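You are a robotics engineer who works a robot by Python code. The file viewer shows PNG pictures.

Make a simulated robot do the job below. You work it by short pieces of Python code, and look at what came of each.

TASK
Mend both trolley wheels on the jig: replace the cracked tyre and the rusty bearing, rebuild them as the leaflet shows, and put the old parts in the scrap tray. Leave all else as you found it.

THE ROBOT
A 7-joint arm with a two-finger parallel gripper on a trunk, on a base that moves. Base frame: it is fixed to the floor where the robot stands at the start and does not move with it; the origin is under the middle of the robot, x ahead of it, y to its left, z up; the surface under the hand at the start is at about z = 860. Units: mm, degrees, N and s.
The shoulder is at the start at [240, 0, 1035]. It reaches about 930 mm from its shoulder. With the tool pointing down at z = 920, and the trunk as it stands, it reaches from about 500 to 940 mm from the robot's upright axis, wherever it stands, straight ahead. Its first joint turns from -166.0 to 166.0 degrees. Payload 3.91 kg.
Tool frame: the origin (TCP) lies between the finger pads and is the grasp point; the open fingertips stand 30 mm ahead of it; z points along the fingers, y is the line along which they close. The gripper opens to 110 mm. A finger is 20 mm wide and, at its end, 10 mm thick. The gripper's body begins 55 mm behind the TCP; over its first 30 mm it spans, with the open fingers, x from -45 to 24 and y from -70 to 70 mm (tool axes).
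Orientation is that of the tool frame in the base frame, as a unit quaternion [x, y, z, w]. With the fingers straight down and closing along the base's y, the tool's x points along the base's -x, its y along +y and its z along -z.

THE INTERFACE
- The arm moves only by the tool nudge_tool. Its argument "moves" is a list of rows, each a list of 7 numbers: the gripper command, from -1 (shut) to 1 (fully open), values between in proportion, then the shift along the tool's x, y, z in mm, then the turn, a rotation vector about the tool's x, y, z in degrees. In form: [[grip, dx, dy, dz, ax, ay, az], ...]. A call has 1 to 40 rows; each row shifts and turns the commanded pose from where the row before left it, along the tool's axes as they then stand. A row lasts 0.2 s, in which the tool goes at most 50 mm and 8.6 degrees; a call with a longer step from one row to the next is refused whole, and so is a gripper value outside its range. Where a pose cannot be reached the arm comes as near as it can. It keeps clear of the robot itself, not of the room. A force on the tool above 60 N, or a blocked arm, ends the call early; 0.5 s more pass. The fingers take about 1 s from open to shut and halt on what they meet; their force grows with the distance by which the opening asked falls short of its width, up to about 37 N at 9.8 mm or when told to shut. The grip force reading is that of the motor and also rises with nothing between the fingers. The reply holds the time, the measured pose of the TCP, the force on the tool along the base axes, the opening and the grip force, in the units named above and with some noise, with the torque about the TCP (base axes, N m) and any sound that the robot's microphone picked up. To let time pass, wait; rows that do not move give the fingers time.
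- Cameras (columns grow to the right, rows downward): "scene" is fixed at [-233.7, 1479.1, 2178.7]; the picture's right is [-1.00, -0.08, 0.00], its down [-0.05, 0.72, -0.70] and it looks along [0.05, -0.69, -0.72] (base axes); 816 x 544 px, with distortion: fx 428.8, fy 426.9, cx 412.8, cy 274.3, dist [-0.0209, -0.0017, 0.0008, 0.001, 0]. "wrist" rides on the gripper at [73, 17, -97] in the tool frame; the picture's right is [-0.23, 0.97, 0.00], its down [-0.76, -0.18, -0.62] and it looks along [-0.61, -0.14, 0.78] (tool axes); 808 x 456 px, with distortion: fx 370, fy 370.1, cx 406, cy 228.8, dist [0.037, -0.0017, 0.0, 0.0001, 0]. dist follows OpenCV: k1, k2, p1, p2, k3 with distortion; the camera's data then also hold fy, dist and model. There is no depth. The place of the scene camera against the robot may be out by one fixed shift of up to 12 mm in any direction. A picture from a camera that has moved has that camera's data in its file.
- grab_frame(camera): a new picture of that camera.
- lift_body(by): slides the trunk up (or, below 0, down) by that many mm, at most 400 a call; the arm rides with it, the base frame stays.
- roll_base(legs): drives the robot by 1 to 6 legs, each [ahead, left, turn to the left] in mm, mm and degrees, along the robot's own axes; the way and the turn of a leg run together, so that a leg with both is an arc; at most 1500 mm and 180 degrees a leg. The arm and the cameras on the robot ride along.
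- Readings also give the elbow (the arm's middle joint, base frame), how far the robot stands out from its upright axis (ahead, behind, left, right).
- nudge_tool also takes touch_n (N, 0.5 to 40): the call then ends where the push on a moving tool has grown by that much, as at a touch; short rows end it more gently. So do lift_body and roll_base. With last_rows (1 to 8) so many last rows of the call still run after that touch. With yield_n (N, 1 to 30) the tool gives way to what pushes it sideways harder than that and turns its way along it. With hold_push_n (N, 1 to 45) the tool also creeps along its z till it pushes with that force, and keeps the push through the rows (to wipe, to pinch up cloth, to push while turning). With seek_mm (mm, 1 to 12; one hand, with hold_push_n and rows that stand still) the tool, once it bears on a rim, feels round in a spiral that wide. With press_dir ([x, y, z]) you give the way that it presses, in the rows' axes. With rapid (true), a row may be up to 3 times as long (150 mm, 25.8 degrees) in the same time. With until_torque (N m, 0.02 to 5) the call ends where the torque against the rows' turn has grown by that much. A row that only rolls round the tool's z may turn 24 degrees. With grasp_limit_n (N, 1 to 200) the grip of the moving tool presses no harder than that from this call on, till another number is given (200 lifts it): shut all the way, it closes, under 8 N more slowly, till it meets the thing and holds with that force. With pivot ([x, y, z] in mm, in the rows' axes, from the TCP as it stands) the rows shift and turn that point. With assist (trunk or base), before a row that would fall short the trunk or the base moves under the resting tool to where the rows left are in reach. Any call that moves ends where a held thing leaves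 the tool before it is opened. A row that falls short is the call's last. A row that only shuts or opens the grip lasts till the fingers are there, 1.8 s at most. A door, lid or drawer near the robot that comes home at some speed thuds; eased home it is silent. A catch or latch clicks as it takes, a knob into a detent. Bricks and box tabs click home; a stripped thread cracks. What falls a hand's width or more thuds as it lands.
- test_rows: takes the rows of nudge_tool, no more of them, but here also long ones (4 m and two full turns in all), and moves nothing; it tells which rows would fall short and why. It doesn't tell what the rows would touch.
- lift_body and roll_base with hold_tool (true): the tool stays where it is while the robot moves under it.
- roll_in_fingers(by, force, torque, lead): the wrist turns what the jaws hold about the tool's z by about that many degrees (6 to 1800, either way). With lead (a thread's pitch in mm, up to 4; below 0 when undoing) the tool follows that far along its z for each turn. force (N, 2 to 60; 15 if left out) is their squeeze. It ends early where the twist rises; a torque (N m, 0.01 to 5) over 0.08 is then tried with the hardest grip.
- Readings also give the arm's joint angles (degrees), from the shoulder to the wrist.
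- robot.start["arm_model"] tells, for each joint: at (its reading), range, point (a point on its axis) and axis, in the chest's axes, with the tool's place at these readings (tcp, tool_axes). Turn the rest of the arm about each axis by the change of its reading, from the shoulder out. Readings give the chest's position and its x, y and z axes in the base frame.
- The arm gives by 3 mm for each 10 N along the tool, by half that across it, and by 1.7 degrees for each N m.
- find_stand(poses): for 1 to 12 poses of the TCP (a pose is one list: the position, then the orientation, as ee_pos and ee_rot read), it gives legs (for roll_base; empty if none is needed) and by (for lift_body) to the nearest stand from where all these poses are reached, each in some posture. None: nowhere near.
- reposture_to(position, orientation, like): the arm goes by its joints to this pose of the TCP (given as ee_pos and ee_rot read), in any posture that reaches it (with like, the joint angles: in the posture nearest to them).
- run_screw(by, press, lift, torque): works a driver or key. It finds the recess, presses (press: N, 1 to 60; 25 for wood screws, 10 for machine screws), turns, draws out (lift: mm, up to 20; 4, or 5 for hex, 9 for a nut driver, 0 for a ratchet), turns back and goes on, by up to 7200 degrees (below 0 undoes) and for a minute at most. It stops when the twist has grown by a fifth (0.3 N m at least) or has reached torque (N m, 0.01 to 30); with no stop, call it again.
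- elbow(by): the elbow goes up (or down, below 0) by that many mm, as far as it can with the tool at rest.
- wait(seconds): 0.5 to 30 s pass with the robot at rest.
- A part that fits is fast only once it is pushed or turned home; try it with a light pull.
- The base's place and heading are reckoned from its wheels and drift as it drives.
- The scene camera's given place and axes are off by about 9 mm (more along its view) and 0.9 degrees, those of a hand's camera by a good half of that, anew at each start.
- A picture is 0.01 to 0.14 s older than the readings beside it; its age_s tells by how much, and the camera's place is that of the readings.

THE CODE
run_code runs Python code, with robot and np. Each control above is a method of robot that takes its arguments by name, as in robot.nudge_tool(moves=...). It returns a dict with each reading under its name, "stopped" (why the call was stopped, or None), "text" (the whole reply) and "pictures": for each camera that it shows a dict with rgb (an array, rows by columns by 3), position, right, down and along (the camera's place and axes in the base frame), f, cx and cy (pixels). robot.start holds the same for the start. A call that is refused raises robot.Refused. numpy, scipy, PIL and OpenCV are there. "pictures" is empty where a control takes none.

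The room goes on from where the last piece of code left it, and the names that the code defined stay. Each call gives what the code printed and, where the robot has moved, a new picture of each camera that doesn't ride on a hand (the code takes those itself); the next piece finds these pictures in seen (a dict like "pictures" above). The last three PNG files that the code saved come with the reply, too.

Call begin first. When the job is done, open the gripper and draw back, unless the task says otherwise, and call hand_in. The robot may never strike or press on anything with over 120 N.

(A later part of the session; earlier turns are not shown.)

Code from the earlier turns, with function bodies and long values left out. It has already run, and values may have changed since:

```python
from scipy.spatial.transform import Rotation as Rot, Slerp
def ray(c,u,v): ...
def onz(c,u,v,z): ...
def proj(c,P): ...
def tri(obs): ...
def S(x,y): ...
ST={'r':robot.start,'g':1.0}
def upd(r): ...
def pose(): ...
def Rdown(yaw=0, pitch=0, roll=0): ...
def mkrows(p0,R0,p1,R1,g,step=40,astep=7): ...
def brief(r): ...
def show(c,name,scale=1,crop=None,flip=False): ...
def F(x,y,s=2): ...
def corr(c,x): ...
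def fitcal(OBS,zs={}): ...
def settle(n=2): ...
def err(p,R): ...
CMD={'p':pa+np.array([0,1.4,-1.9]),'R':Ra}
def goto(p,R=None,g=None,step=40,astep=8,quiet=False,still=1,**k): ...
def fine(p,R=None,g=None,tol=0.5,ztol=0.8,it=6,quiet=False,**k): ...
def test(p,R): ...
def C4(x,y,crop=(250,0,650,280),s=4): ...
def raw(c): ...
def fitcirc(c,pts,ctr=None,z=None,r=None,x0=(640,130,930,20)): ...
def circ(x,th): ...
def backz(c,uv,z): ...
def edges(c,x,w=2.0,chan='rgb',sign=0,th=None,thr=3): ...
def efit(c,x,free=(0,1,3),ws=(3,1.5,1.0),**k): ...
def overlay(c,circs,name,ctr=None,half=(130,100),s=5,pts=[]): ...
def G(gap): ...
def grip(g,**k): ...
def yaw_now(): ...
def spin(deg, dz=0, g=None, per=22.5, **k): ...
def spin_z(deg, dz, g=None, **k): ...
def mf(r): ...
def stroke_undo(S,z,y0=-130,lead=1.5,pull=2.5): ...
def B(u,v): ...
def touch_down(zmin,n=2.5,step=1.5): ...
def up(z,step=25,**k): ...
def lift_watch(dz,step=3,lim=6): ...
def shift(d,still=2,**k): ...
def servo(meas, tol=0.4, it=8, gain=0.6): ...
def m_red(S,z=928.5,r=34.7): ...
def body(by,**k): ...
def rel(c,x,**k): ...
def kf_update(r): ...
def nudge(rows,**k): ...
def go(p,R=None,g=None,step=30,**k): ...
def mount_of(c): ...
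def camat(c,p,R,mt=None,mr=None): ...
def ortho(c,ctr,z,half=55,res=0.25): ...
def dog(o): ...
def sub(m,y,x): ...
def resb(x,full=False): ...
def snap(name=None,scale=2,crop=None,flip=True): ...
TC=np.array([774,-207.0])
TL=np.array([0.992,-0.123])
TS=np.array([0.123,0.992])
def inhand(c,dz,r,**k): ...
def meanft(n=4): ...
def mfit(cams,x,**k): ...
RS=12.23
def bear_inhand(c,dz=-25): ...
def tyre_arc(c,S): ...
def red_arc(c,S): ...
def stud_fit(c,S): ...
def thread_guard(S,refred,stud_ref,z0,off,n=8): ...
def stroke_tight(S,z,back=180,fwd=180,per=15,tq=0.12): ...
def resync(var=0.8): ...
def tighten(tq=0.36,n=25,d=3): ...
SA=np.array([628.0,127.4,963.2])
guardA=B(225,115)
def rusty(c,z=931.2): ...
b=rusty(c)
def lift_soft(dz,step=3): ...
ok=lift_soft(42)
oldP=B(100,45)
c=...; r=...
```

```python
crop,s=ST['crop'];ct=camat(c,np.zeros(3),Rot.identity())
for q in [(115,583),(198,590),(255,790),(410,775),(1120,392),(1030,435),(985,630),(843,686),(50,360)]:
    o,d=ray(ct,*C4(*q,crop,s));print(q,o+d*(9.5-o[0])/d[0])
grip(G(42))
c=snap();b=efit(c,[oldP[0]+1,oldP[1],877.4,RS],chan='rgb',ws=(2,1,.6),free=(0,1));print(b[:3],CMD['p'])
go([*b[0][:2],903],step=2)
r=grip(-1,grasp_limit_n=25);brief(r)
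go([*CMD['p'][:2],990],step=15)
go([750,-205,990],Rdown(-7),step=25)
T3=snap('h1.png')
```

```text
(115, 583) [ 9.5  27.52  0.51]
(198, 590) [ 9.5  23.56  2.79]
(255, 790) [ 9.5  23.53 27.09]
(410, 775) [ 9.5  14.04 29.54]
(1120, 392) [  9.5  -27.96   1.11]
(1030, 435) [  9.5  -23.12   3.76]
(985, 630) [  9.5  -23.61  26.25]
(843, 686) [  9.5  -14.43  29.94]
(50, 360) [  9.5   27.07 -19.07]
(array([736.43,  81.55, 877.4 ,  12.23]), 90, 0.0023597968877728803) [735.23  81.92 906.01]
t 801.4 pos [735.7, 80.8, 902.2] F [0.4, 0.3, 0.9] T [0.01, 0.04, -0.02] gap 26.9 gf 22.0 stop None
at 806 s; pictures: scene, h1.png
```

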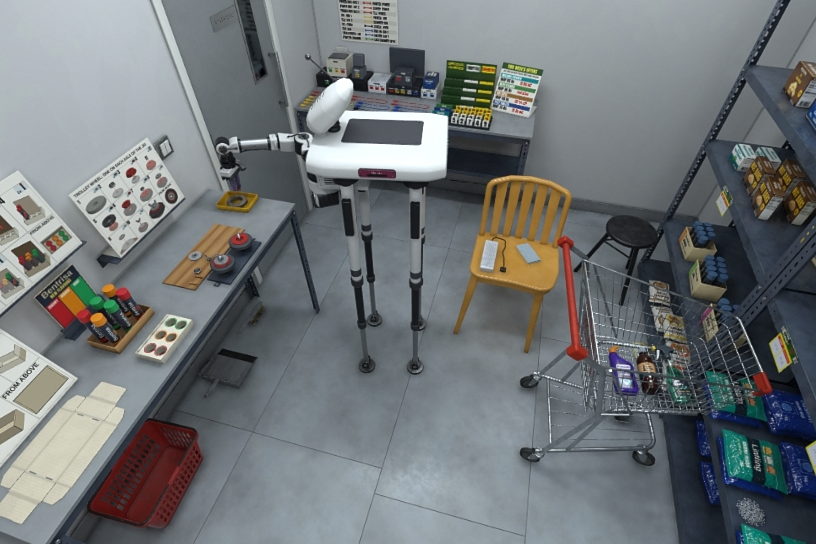

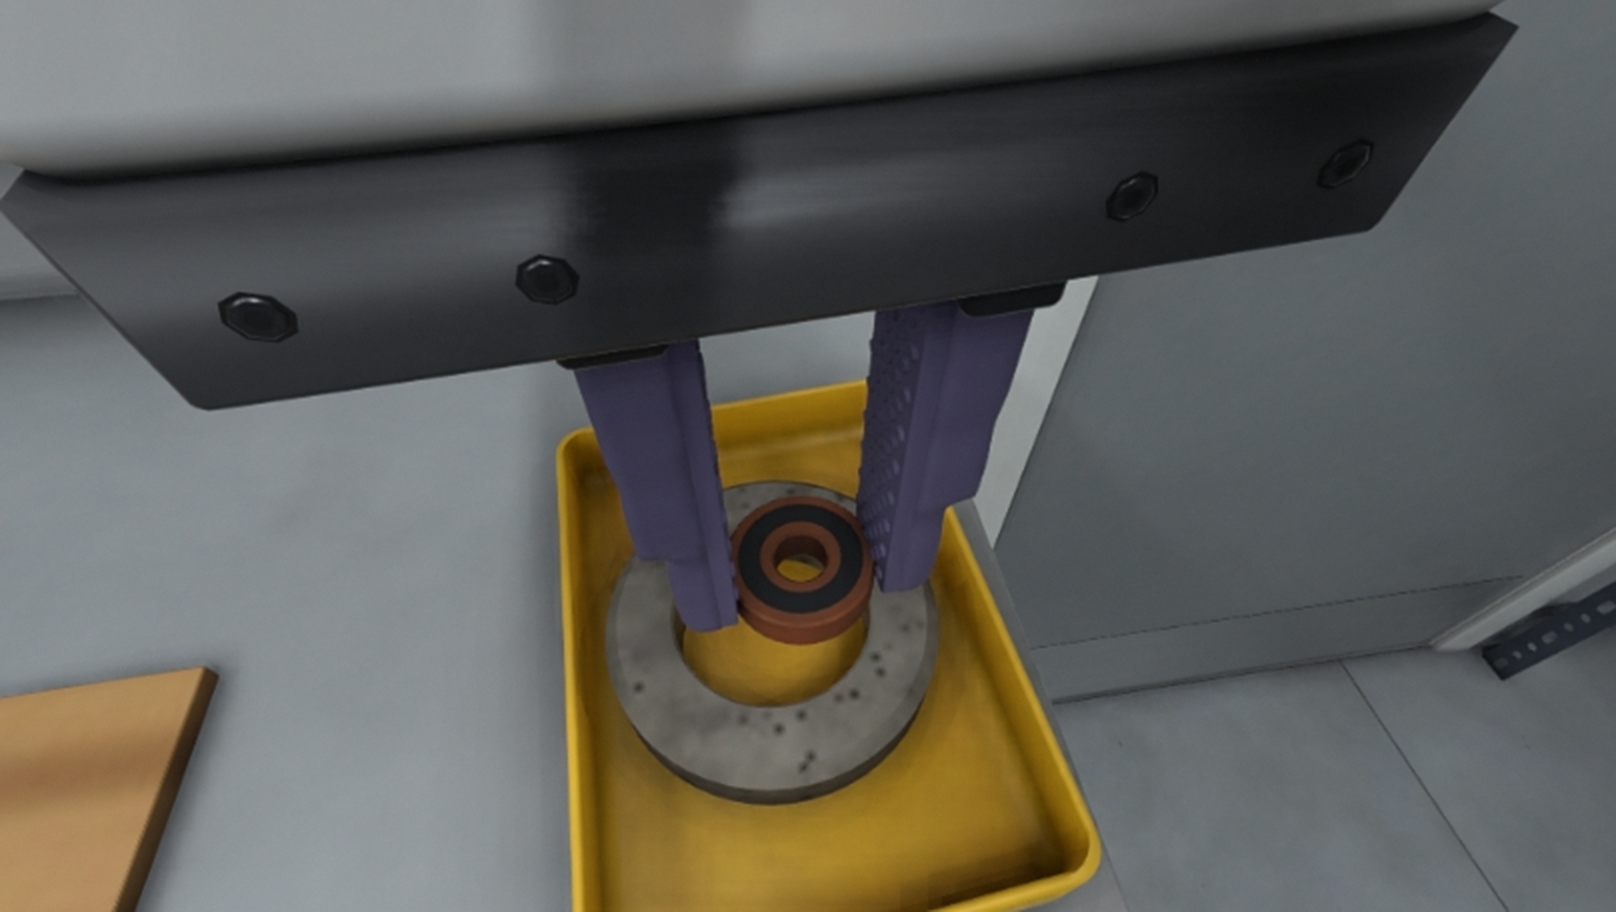

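```python
ty=fitcirc(T3,[F(*q) for q in [(683,660),(715,694),(770,707),(830,693),(862,650)]],z=886.5,r=29.2,x0=(778,-206,886.5,29.2));print(ty)
def TT(p): return np.array([(p[:2]-TC)@TL,(p[:2]-TC)@TS])
print('tyre',TT(ty[0]))
for q in [(1080,868),(1000,890),(920,908)]: print('near rim inner',TT(onz(T3,*F(*q),889)))
for q in [(1085,845),(1020,690),(580,880),(575,600)]: print('side rim inner',TT(onz(T3,*F(*q),889)))
```

```text
(array([ 777.52, -206.01,  886.5 ,   29.2 ]), array([ 0.13,  0.07, -0.57,  0.67, -0.25]))
tyre [3.37 1.42]
near rim inner [-78.72 -56.46]
near rim inner [-78.86 -36.27]
near rim inner [-78.18 -16.94]
side rim inner [-74.54 -59.85]
side rim inner [-36.05 -60.02]
side rim inner [-54.82  59.13]
side rim inner [18.91 57.99]
at 806 s; pictures: none, as the robot has not moved
```

```python
bp=TC-60.3*TL-24*TS
o,_=inhand(T3,-25.5,RS,chan='rgb',ws=(2,1,.6),free=(0,1));print(o)
bp=bp-o[:2]
go([*bp,990]);go([*bp,935],step=15)
snap('h1.png')
r=go([*bp,904],step=4,touch_n=2.5);brief(r)
if not r['stopped']: r=touch_down(890,n=2.5,step=1)
if r['ee_pos'][2]<900:
    grip(G(35));go([*CMD['p'][:2],1000],step=12)
snap('h2.png')
```

```text
[ -0.35   0.02 -25.5   12.23]
t 810.6 pos [711.1, -224.2, 905.7] F [0.3, 0.5, -0.2] T [-0.03, -0.01, -0.04] gap 26.9 gf 22.0 stop None
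touch [710.9, -223.5, 898.4] [-0.08  0.24  0.01] 26.9
at 817 s; pictures: scene, h1.png, h2.png
```

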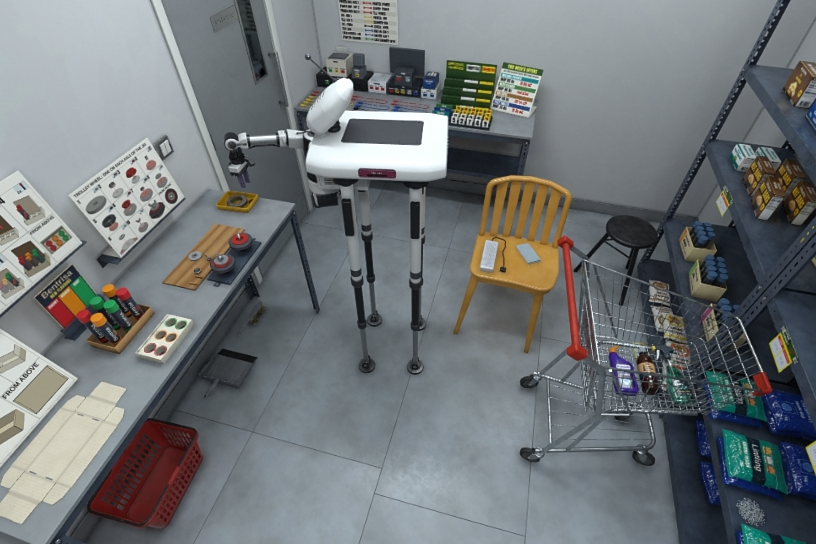

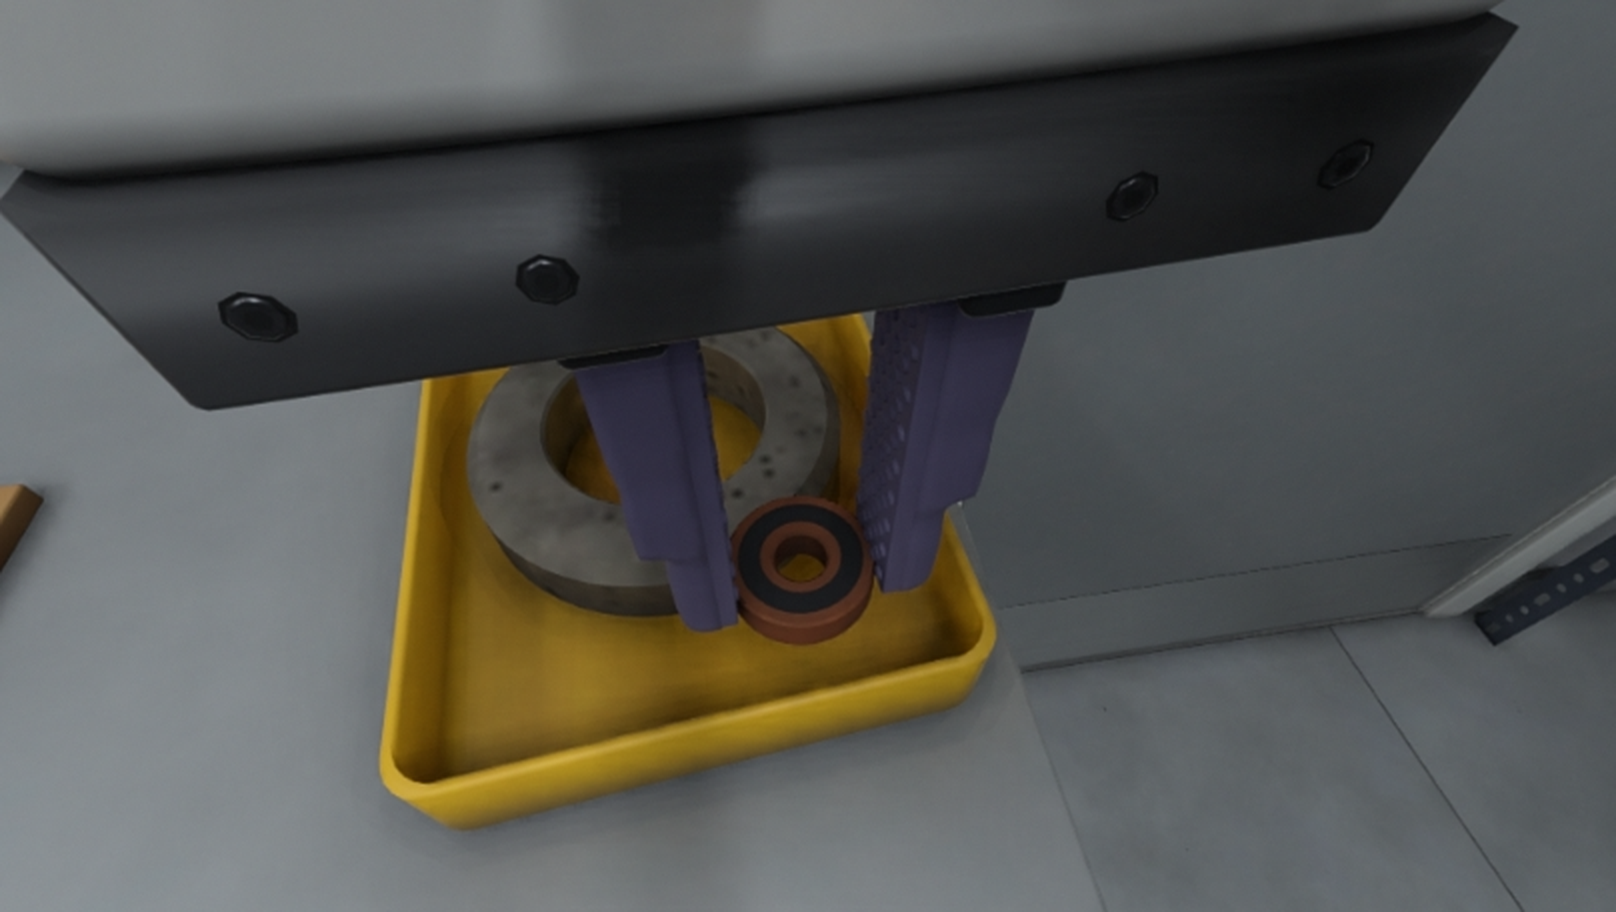

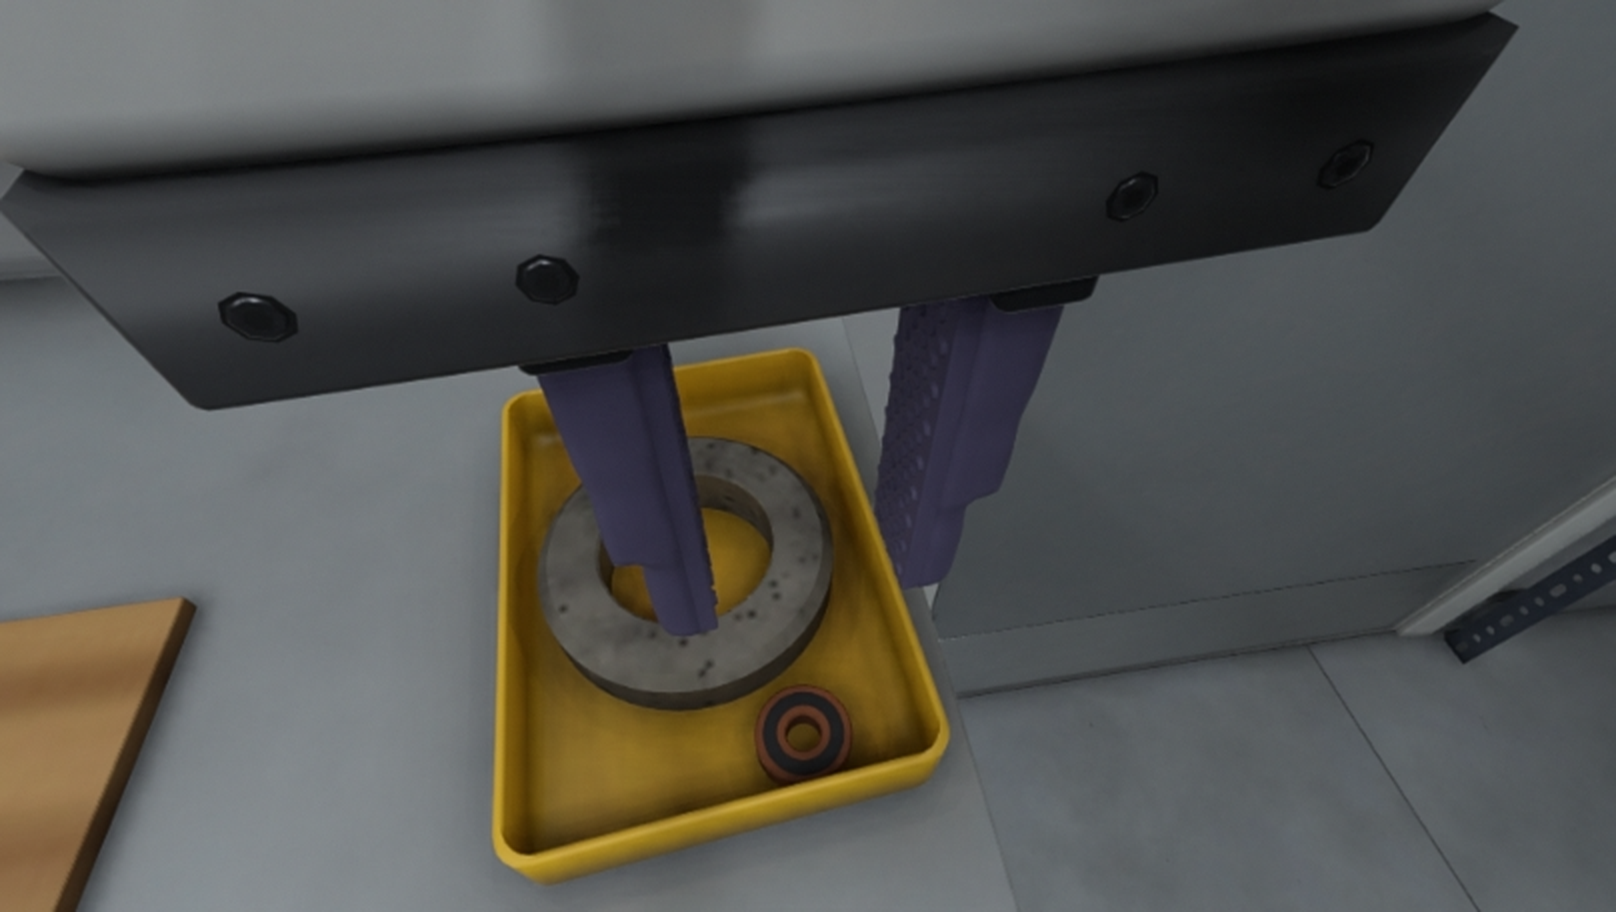

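```python
go([*CMD['p'][:2],1020],Rdown(-11),g=G(44));go([SA[0],SA[1],1020]);go([SA[0],SA[1],1003],step=6);go([SA[0],SA[1],998],step=2);settle(3)
def red_arc(c,S):
    return efit(c,[S[0]+.8,S[1],929.5,34.6],chan='red',sign=-1,free=(0,1),th=np.radians(np.arange(95,240,3)),ws=(3,1,.8))
c=snap();refred=red_arc(c,SA);sf=stud_fit(c,SA);stud_ref=sf[0];print(refred[:3],sf[:3])
pk=efit(c,[SA[0]+.5,SA[1],929.5,16.3],chan='gray',sign=1,ws=(1.5,.8,.6));print('pocket',pk[:3])
overlay(c,[refred[0],stud_ref,pk[0]],'h1.png',half=(110,110),s=6)
NB=np.array([776.3,280.0])
go([SA[0],SA[1],1020]);go([*NB,1020],Rdown(-101));go([*NB,920],step=20);settle(2)
c=snap();b=efit(c,[*NB,877.2,RS],chan='gray',sign=1,ws=(2.5,1,.6),free=(0,1,2));print(b[:3])
overlay(c,[b[0]],'h2.png',half=(130,110),s=5)
```

```text
(array([628.46, 127.03, 929.5 ,  34.6 ]), 49, 0.0024541844705723292) (array([628.57, 126.95, 961.8 ,   4.92]), 90, 0.09281169839840864)
pocket (array([628.35, 127.08, 929.5 ,  15.53]), 86, 0.09294983694430137)
(array([777.72, 281.71, 876.22,  12.23]), 90, 0.007917850918037317)
at 830 s; pictures: scene, h1.png, h2.png
```

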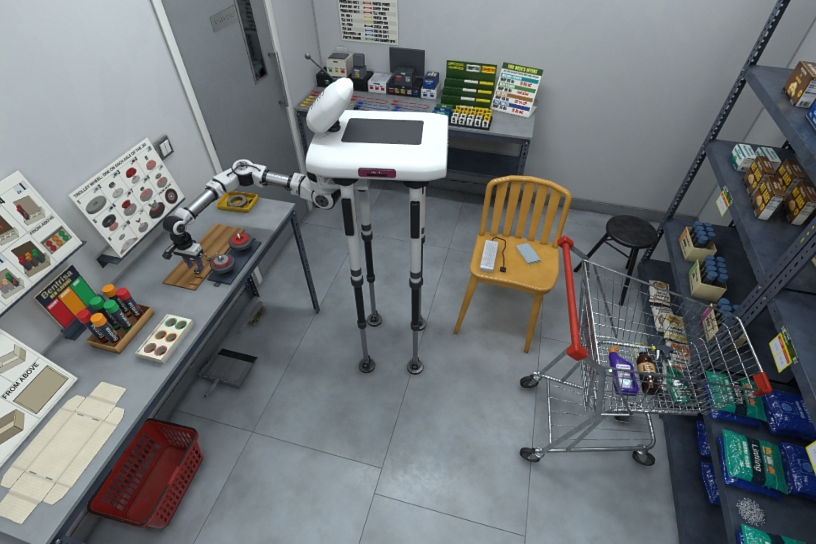

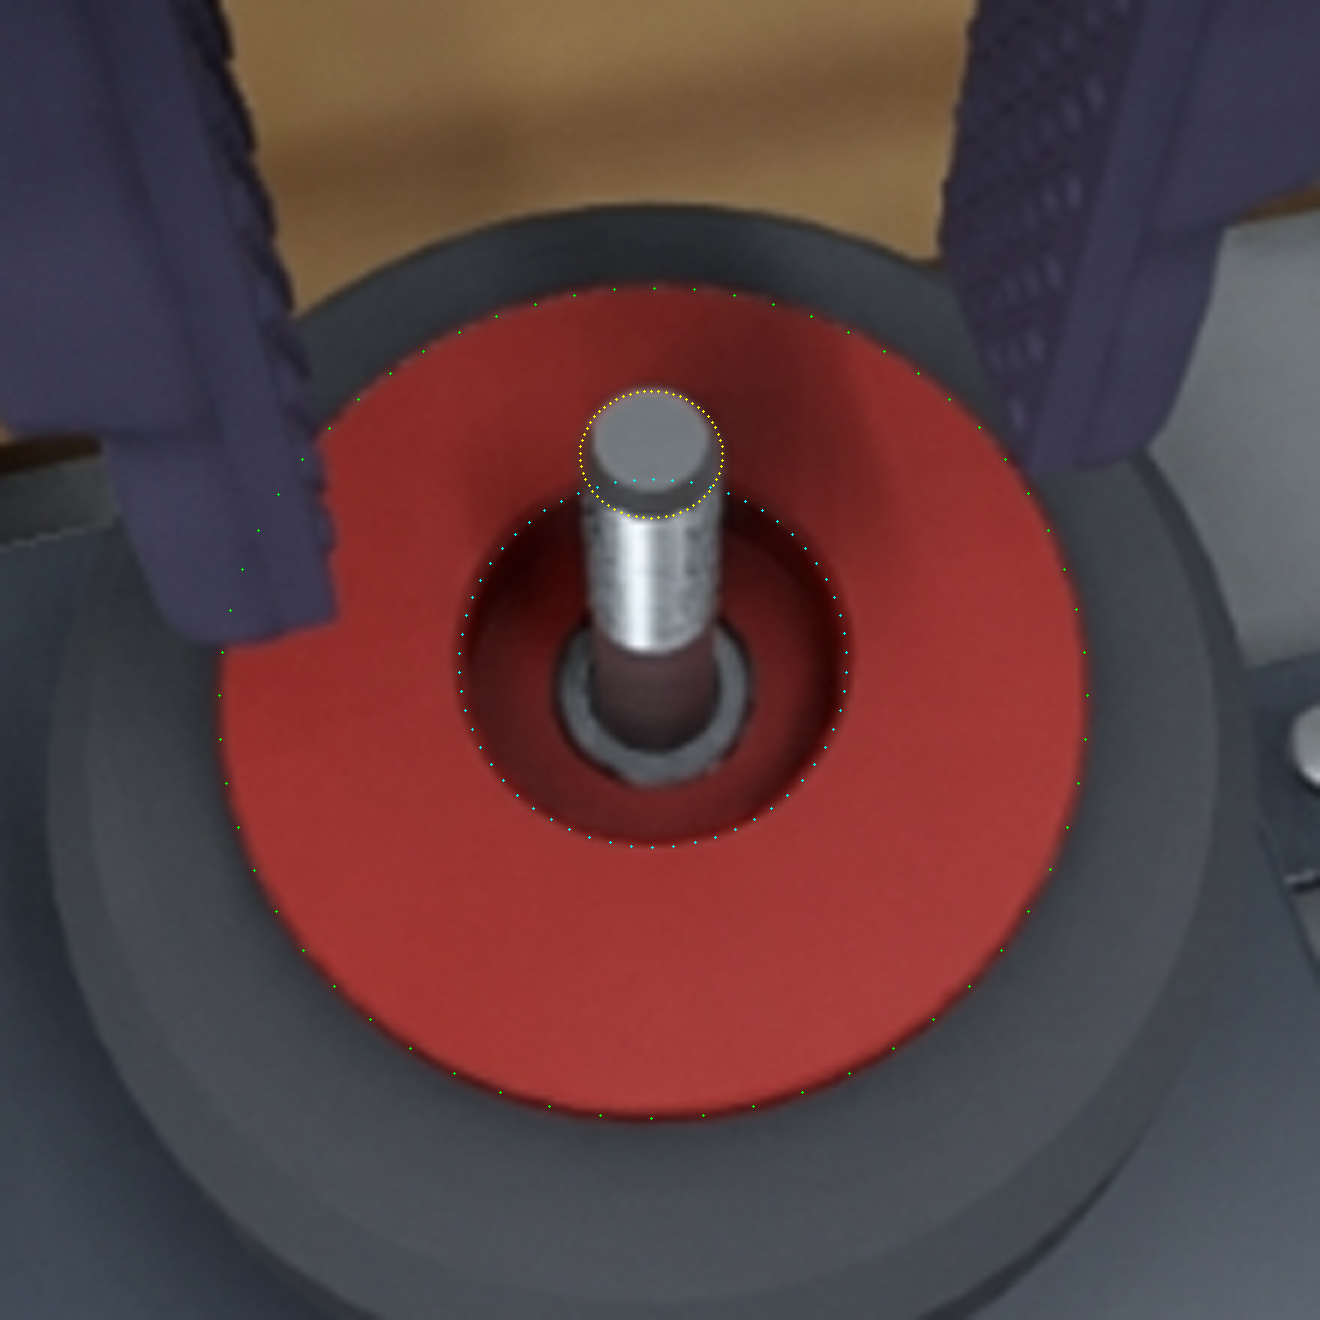

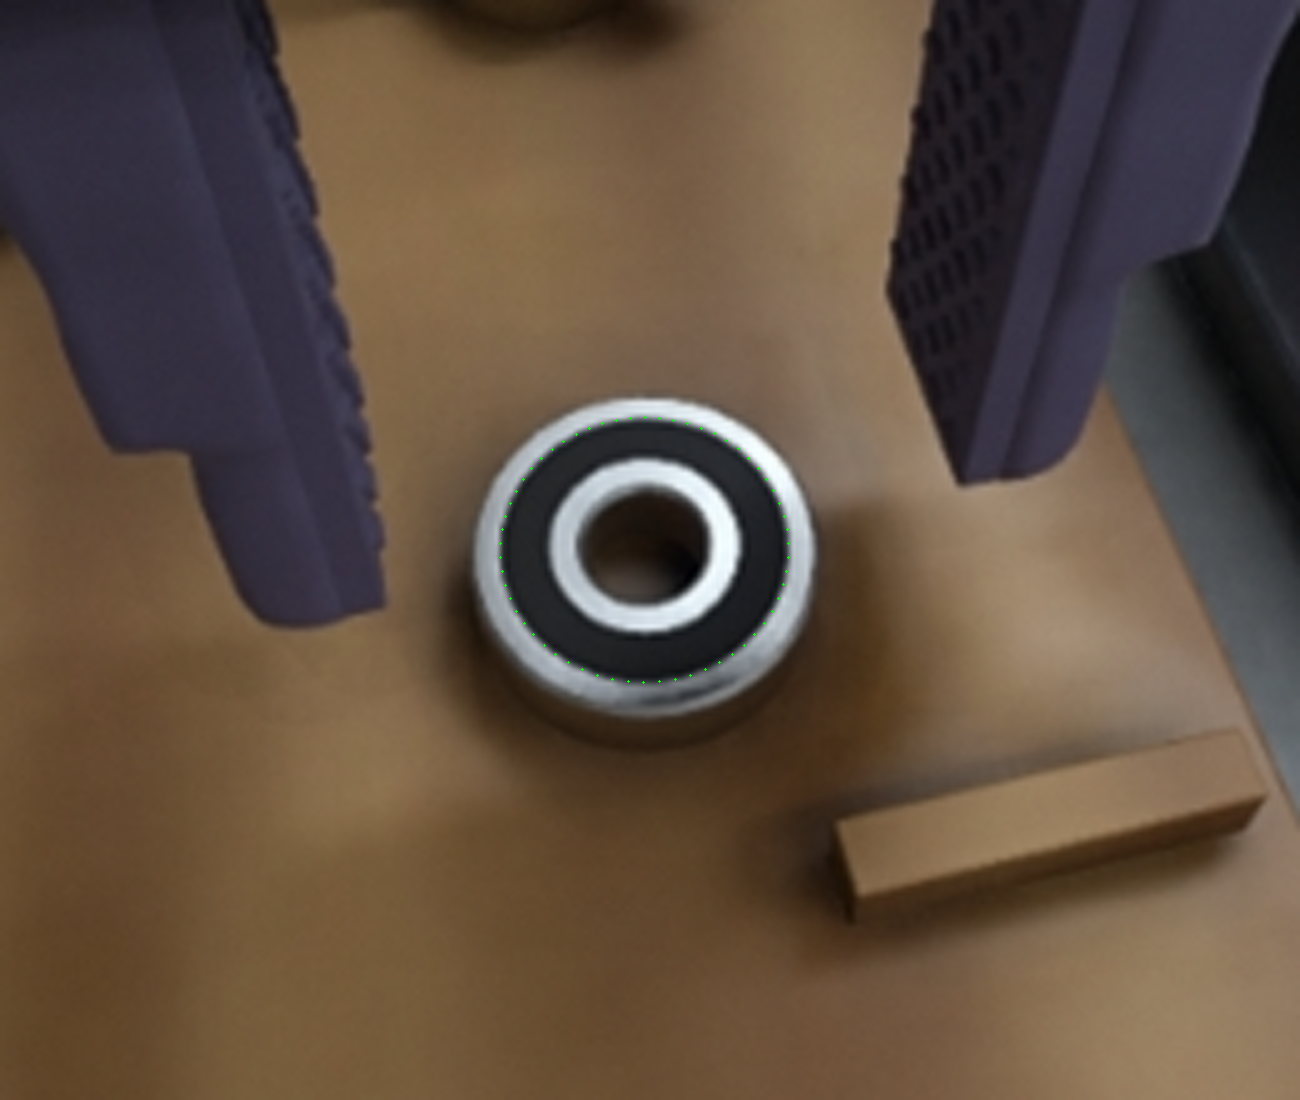

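```python
r=go([*b[0][:2],903],step=3,touch_n=4);brief(r)
r=grip(-1,grasp_limit_n=30);brief(r)
go([*CMD['p'][:2],1020],step=15)
go([SA[0],SA[1],1020],Rdown(-11),step=20)
go([SA[0],SA[1],1006],step=4);settle(3)
c=snap();ob,b=bear_inhand(c,-26);ra=red_arc(c,SA);st=stud_ref[:2]+ra[0][:2]-refred[0][:2]
print(ob,b[1:3],'stud',st,'err',b[0][:2]-st)
overlay(c,[b[0],ra[0]],'h2.png',half=(110,130),s=5)
```

```text
t 831.5 pos [776.5, 280.2, 903.9] F [0.2, -0.7, 0.7] T [0.0, 0.01, 0.01] gap 43.8 gf 0.1 stop None
t 833.6 pos [778.1, 280.7, 904.3] F [-1.4, -0.1, 0.1] T [0.02, 0.0, 0.0] gap 27.1 gf 29.5 stop None
[ -0.23  -0.05 -27.5 ] (90, 0.0031986857101529154) stud [628.09 127.38] err [-0.67 -0.49]
at 841 s; pictures: scene, h2.png
```

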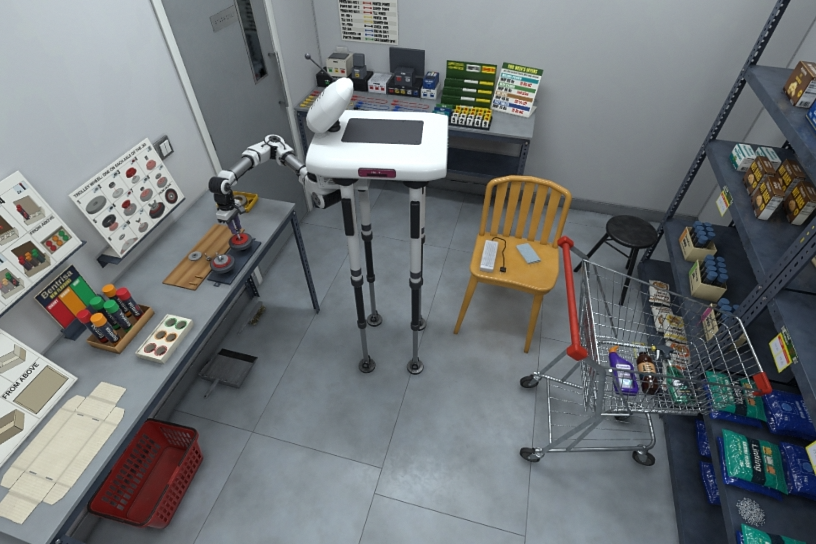

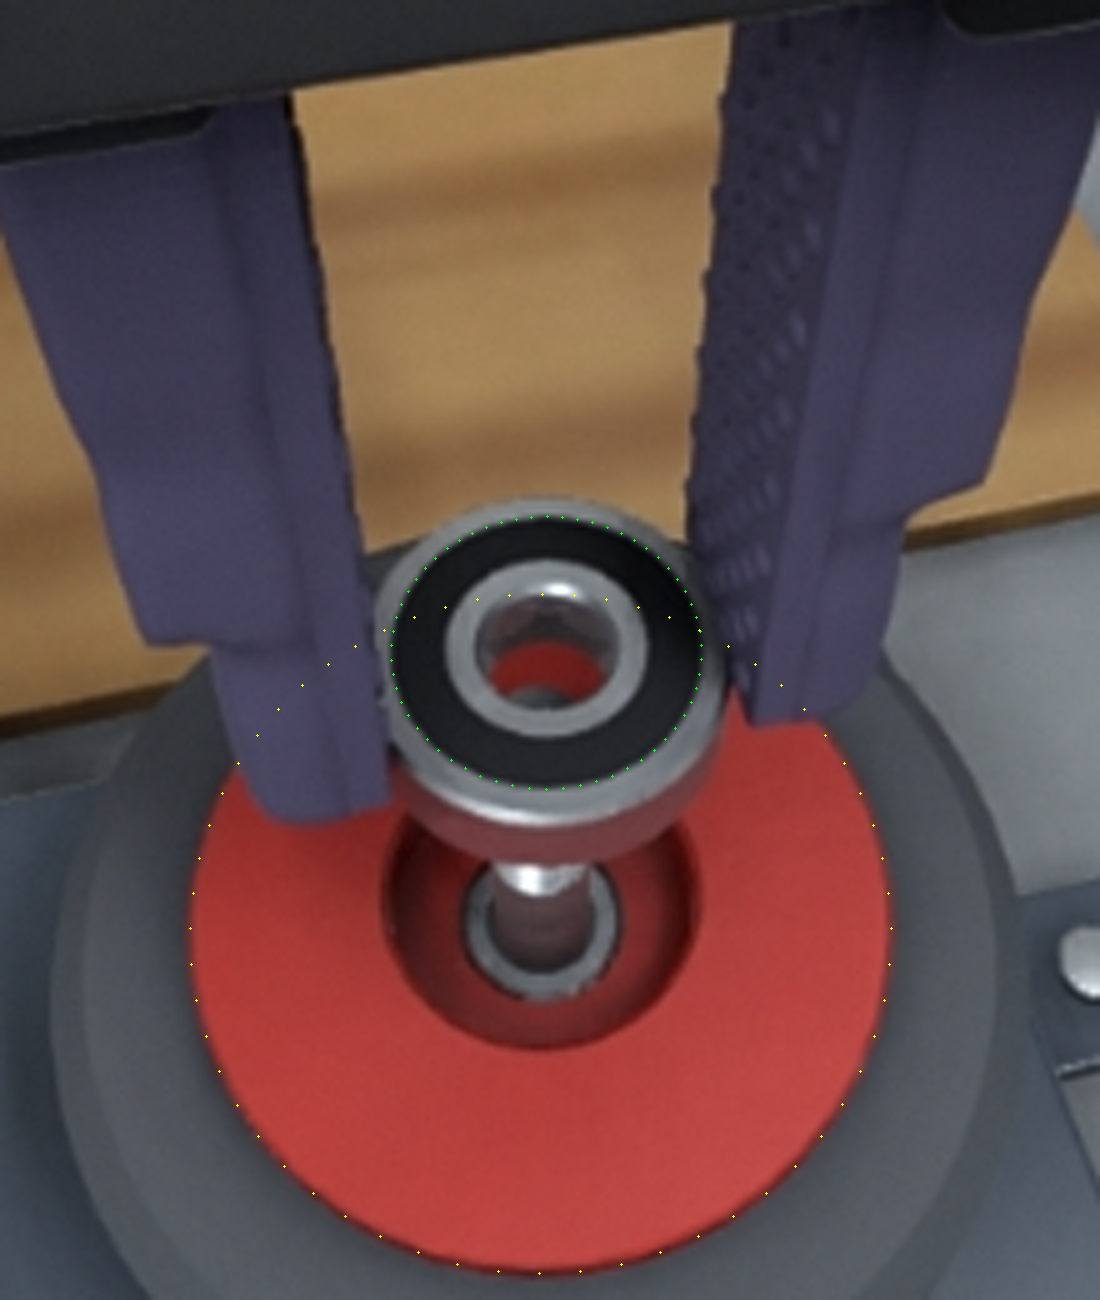

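```python
for i in range(14):
    c=snap();ob,b=bear_inhand(c,-27.5);ra=red_arc(c,SA);st=stud_ref[:2]+ra[0][:2]-refred[0][:2];e=b[0][:2]-st;f=mf(ST['r'])
    print(CMD['p'],'err',e,'hand',ob,f)
    if f[2]>2.5 or i==13:break
    if CMD['p'][2]>1000: cor=-0.7*e if np.linalg.norm(e)>0.2 else np.zeros(2)
    else: cor=np.clip(f[:2]*0.15,-.5,.5) if np.linalg.norm(f[:2])>1 else np.zeros(2)
    shift([*cor,-1.4],still=3)
overlay(c,[b[0],ra[0]],'h2.png',half=(110,130),s=5)
```

```text
[ 627.64  126.94 1005.92] err [-0.66 -0.49] hand [ -0.22  -0.05 -27.51] [-0.41  0.24 -0.24]
[ 628.03  127.21 1004.67] err [-0.66 -0.48] hand [ -0.23  -0.05 -27.5 ] [ 0.12 -0.23 -0.65]
[ 628.37  127.65 1003.33] err [0.31 0.57] hand [ -0.23  -0.05 -27.51] [-0.25  0.2  -0.45]
[ 628.16  127.25 1001.93] err [ 0.18 -0.34] hand [ -0.24  -0.05 -27.48] [ 0.03  0.08 -0.08]
[ 628.08  127.43 1000.49] err [ 0.21 -0.39] hand [ -0.25  -0.05 -27.46] [-0.05  0.17 -0.21]
[627.93 127.7  999.09] err [0.18 0.64] hand [ -0.26  -0.04 -27.45] [-0.05  0.14 -0.31]
[627.78 127.76 997.79] err [-0.42  0.43] hand [ -0.22  -0.05 -27.5 ] [ 0.76 -0.19  0.59]
[627.78 127.76 996.39] err [ 0.22 -0.04] hand [ -0.23  -0.06 -27.49] [ 0.95 -0.7   1.  ]
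[627.98 127.56 995.03] err [0.08 0.11] hand [ -0.24  -0.05 -27.47] [ 0.31 -0.2  -0.31]
[627.98 127.56 993.63] err [0.11 0.07] hand [ -0.23  -0.06 -27.49] [ 0.18 -0.27 -0.66]
[627.98 127.57 992.19] err [0.18 0.07] hand [ -0.24  -0.05 -27.47] [ 0.01 -0.05 -0.34]
[627.98 127.57 990.79] err [0.2  0.03] hand [ -0.25  -0.05 -27.46] [ 0.25  0.02 -0.22]
[628.   127.57 989.4 ] err [ 0.26 -0.02] hand [ -0.24  -0.06 -27.48] [ 0.05 -0.24 -0.58]
[628.   127.57 988.  ] err [ 0.29 -0.  ] hand [ -0.24  -0.06 -27.49] [ 0.01 -0.23 -0.48]
at 852 s; pictures: scene, h2.png
```

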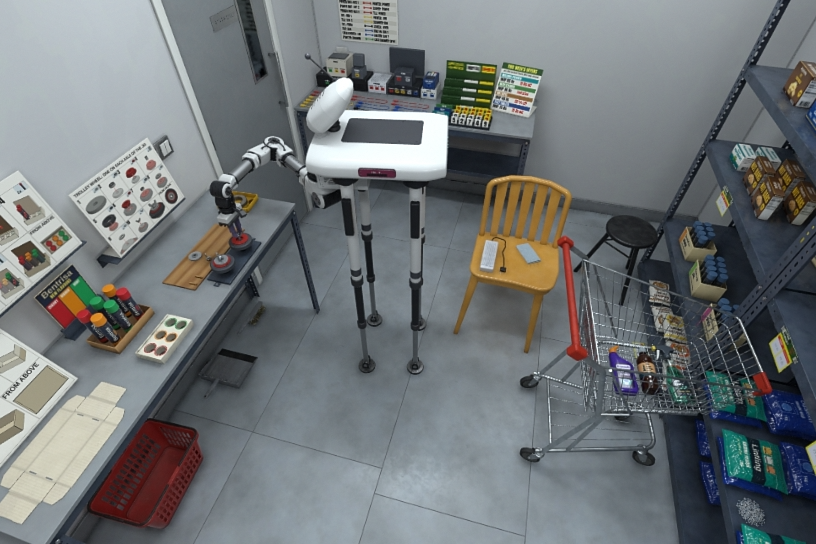

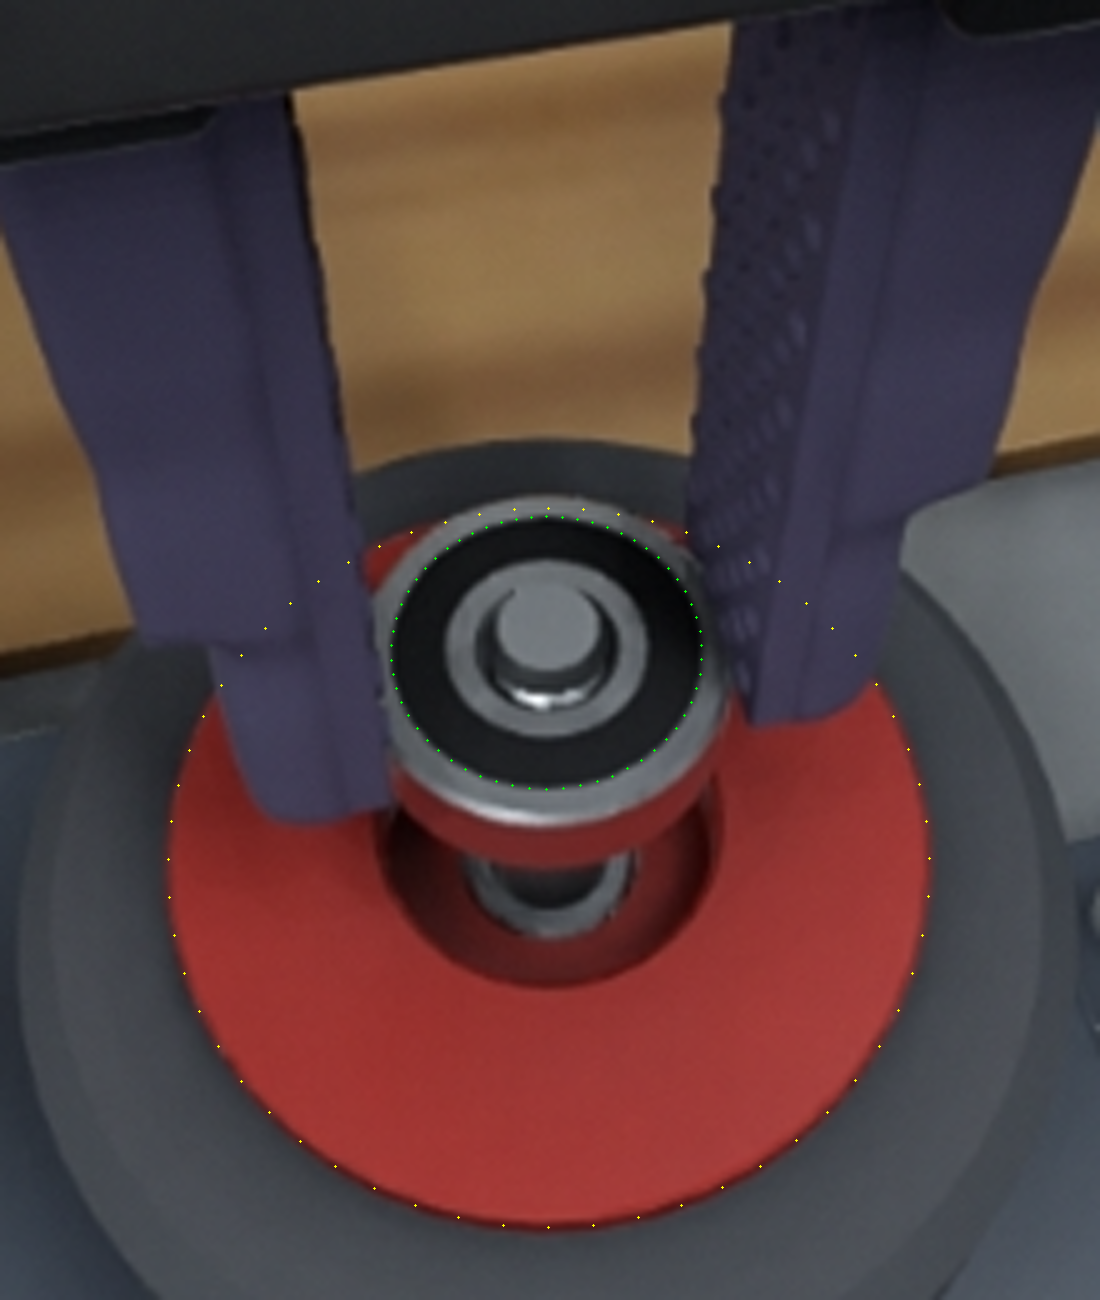

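```python
r=touch_down(954,n=3.5,step=1.5)
c=snap();overlay(c,[[SA[0],SA[1],931.2,RS]],'h1.png',half=(110,110),s=5)
if r['ee_pos'][2]<962.5:
    shift([0,0,0.6]);grip(G(44));go([SA[0],SA[1],1004],step=10);go([SA[0]+.3,SA[1],998],g=G(72),step=2);settle(3)
    c=snap();refred=red_arc(c,SA);sf=stud_fit(c,SA);stud_ref=sf[0];print(refred[:3],sf[:3])
    b=efit(c,[SA[0],SA[1],931,RS],chan='gray',sign=1,ws=(1.5,.8,.5),free=(0,1,2));print('bearing',b[:3])
    overlay(c,[refred[0],stud_ref,b[0]],'h2.png',half=(110,110),s=6)
```

```text
touch [627.7, 128.2, 959.8] [ 0.24 -0.02  0.31] 27.1
(array([627.76, 127.54, 929.5 ,  34.6 ]), 49, 0.09485559486398643) (array([627.75, 127.32, 961.8 ,   4.86]), 90, 0.09102864094192276)
bearing (array([628.3 , 127.33, 930.98,  12.23]), 84, 0.011474267889621359)
at 863 s; pictures: scene, h1.png, h2.png
```

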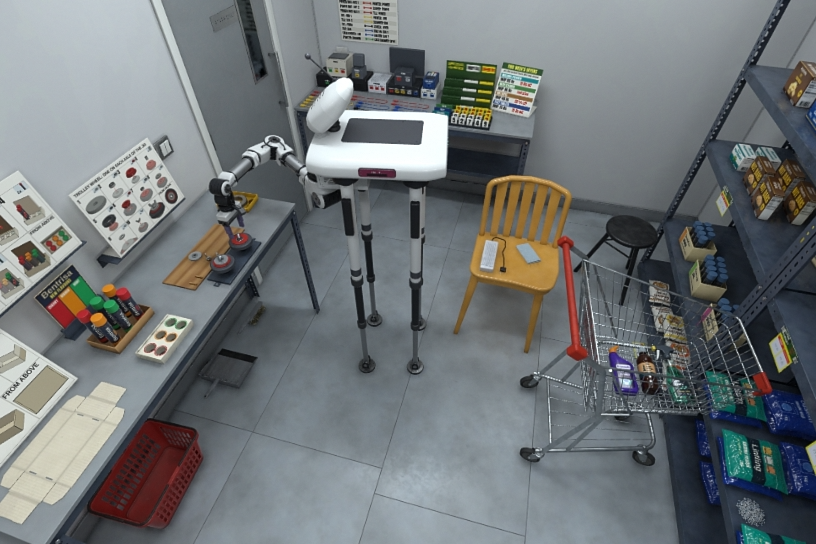

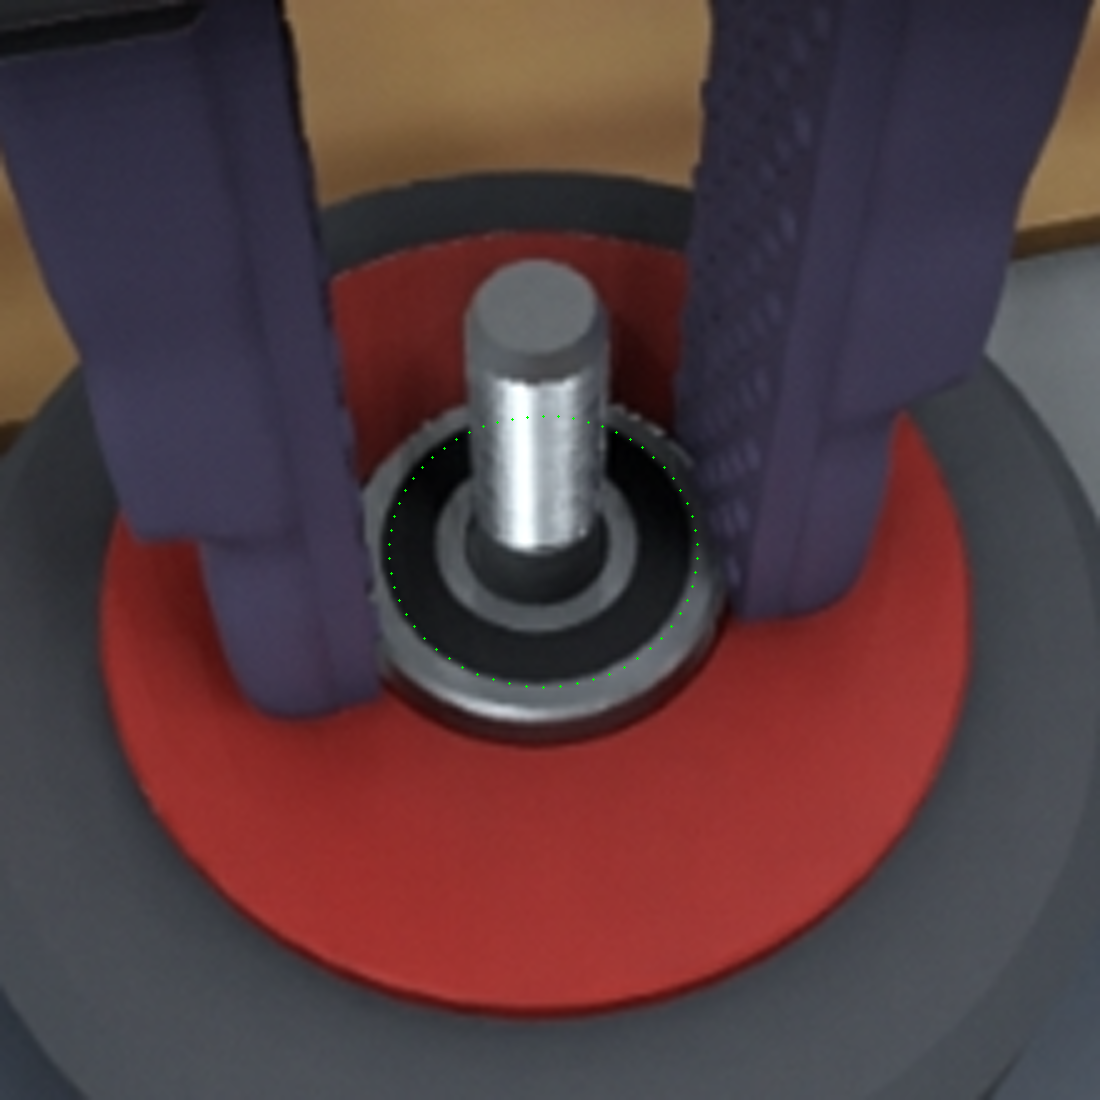

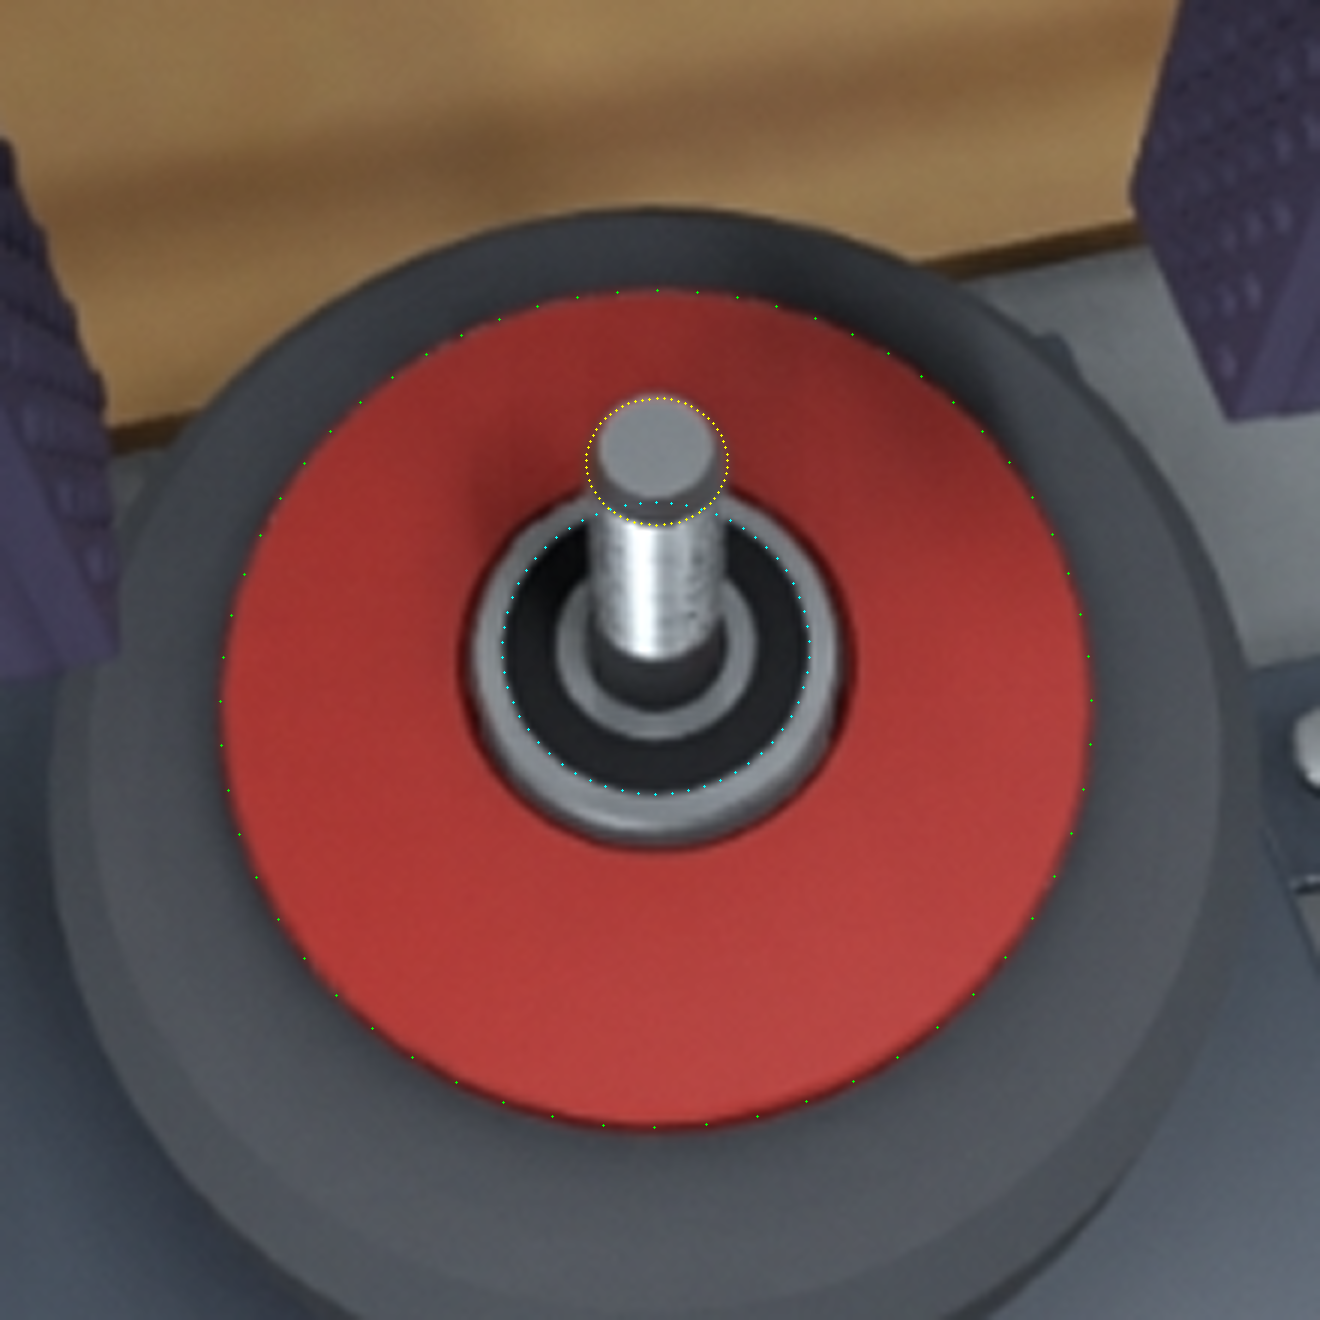

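```python
go([SA[0],SA[1],1020]);go([*guardA,1020]);go([*guardA,925],step=20);settle(2)
c=snap();a=efit(c,[*guardA,874.4,27.4],chan='rgb');print(a[:3])
go([*a[0][:2],903],step=5)
r=touch_down(895,n=2,step=0.8)
r=grip(-1,grasp_limit_n=25);brief(r)
go([*CMD['p'][:2],1020],step=10)
go([SA[0],SA[1],1020],step=12)
go([SA[0],SA[1]+.3,1002],step=5);settle(3)
c=snap()
o,a=inhand(c,-24,27.4,chan='rgb');print(o,a[1:3])
o2,b=inhand(c,-21.7,12.7,chan='rgb',ws=(1.5,.8,.5));print(o2,b[1:3])
o3,d=inhand(c,-21.7,5.5,chan='rgb',ws=(1.2,.6,.4));print(o3,d[1:3])
ra=red_arc(c,SA);print(ra[:3],stud_ref[:2]+ra[0][:2]-refred[0][:2],CMD['p'])
overlay(c,[a[0],b[0],d[0],ra[0]],'h2.png',half=(110,110),s=6)
```

```text
(array([825.53, 190.44, 874.4 ,  27.36]), 90, 0.09769660475075881)
touch [825.9, 191.3, 898.2] [-0.03 -0.28  0.01] 71.9
t 874.1 pos [825.9, 191.4, 898.2] F [-0.9, -0.6, -0.5] T [0.01, 0.01, 0.0] gap 54.9 gf 21.9 stop None
[  0.95  -0.32 -24.    27.58] (90, 0.09969523784181078)
[  1.55  -0.19 -21.7   12.77] (90, 0.09920787442287438)
[  0.48   0.04 -21.7    4.76] (90, 0.07757230589108044)
(array([627.69, 127.63, 929.5 ,  34.6 ]), 49, 0.0024249255284587434) [627.69 127.41] [ 627.98  127.19 1002.02]
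at 883 s; pictures: scene, h2.png
```

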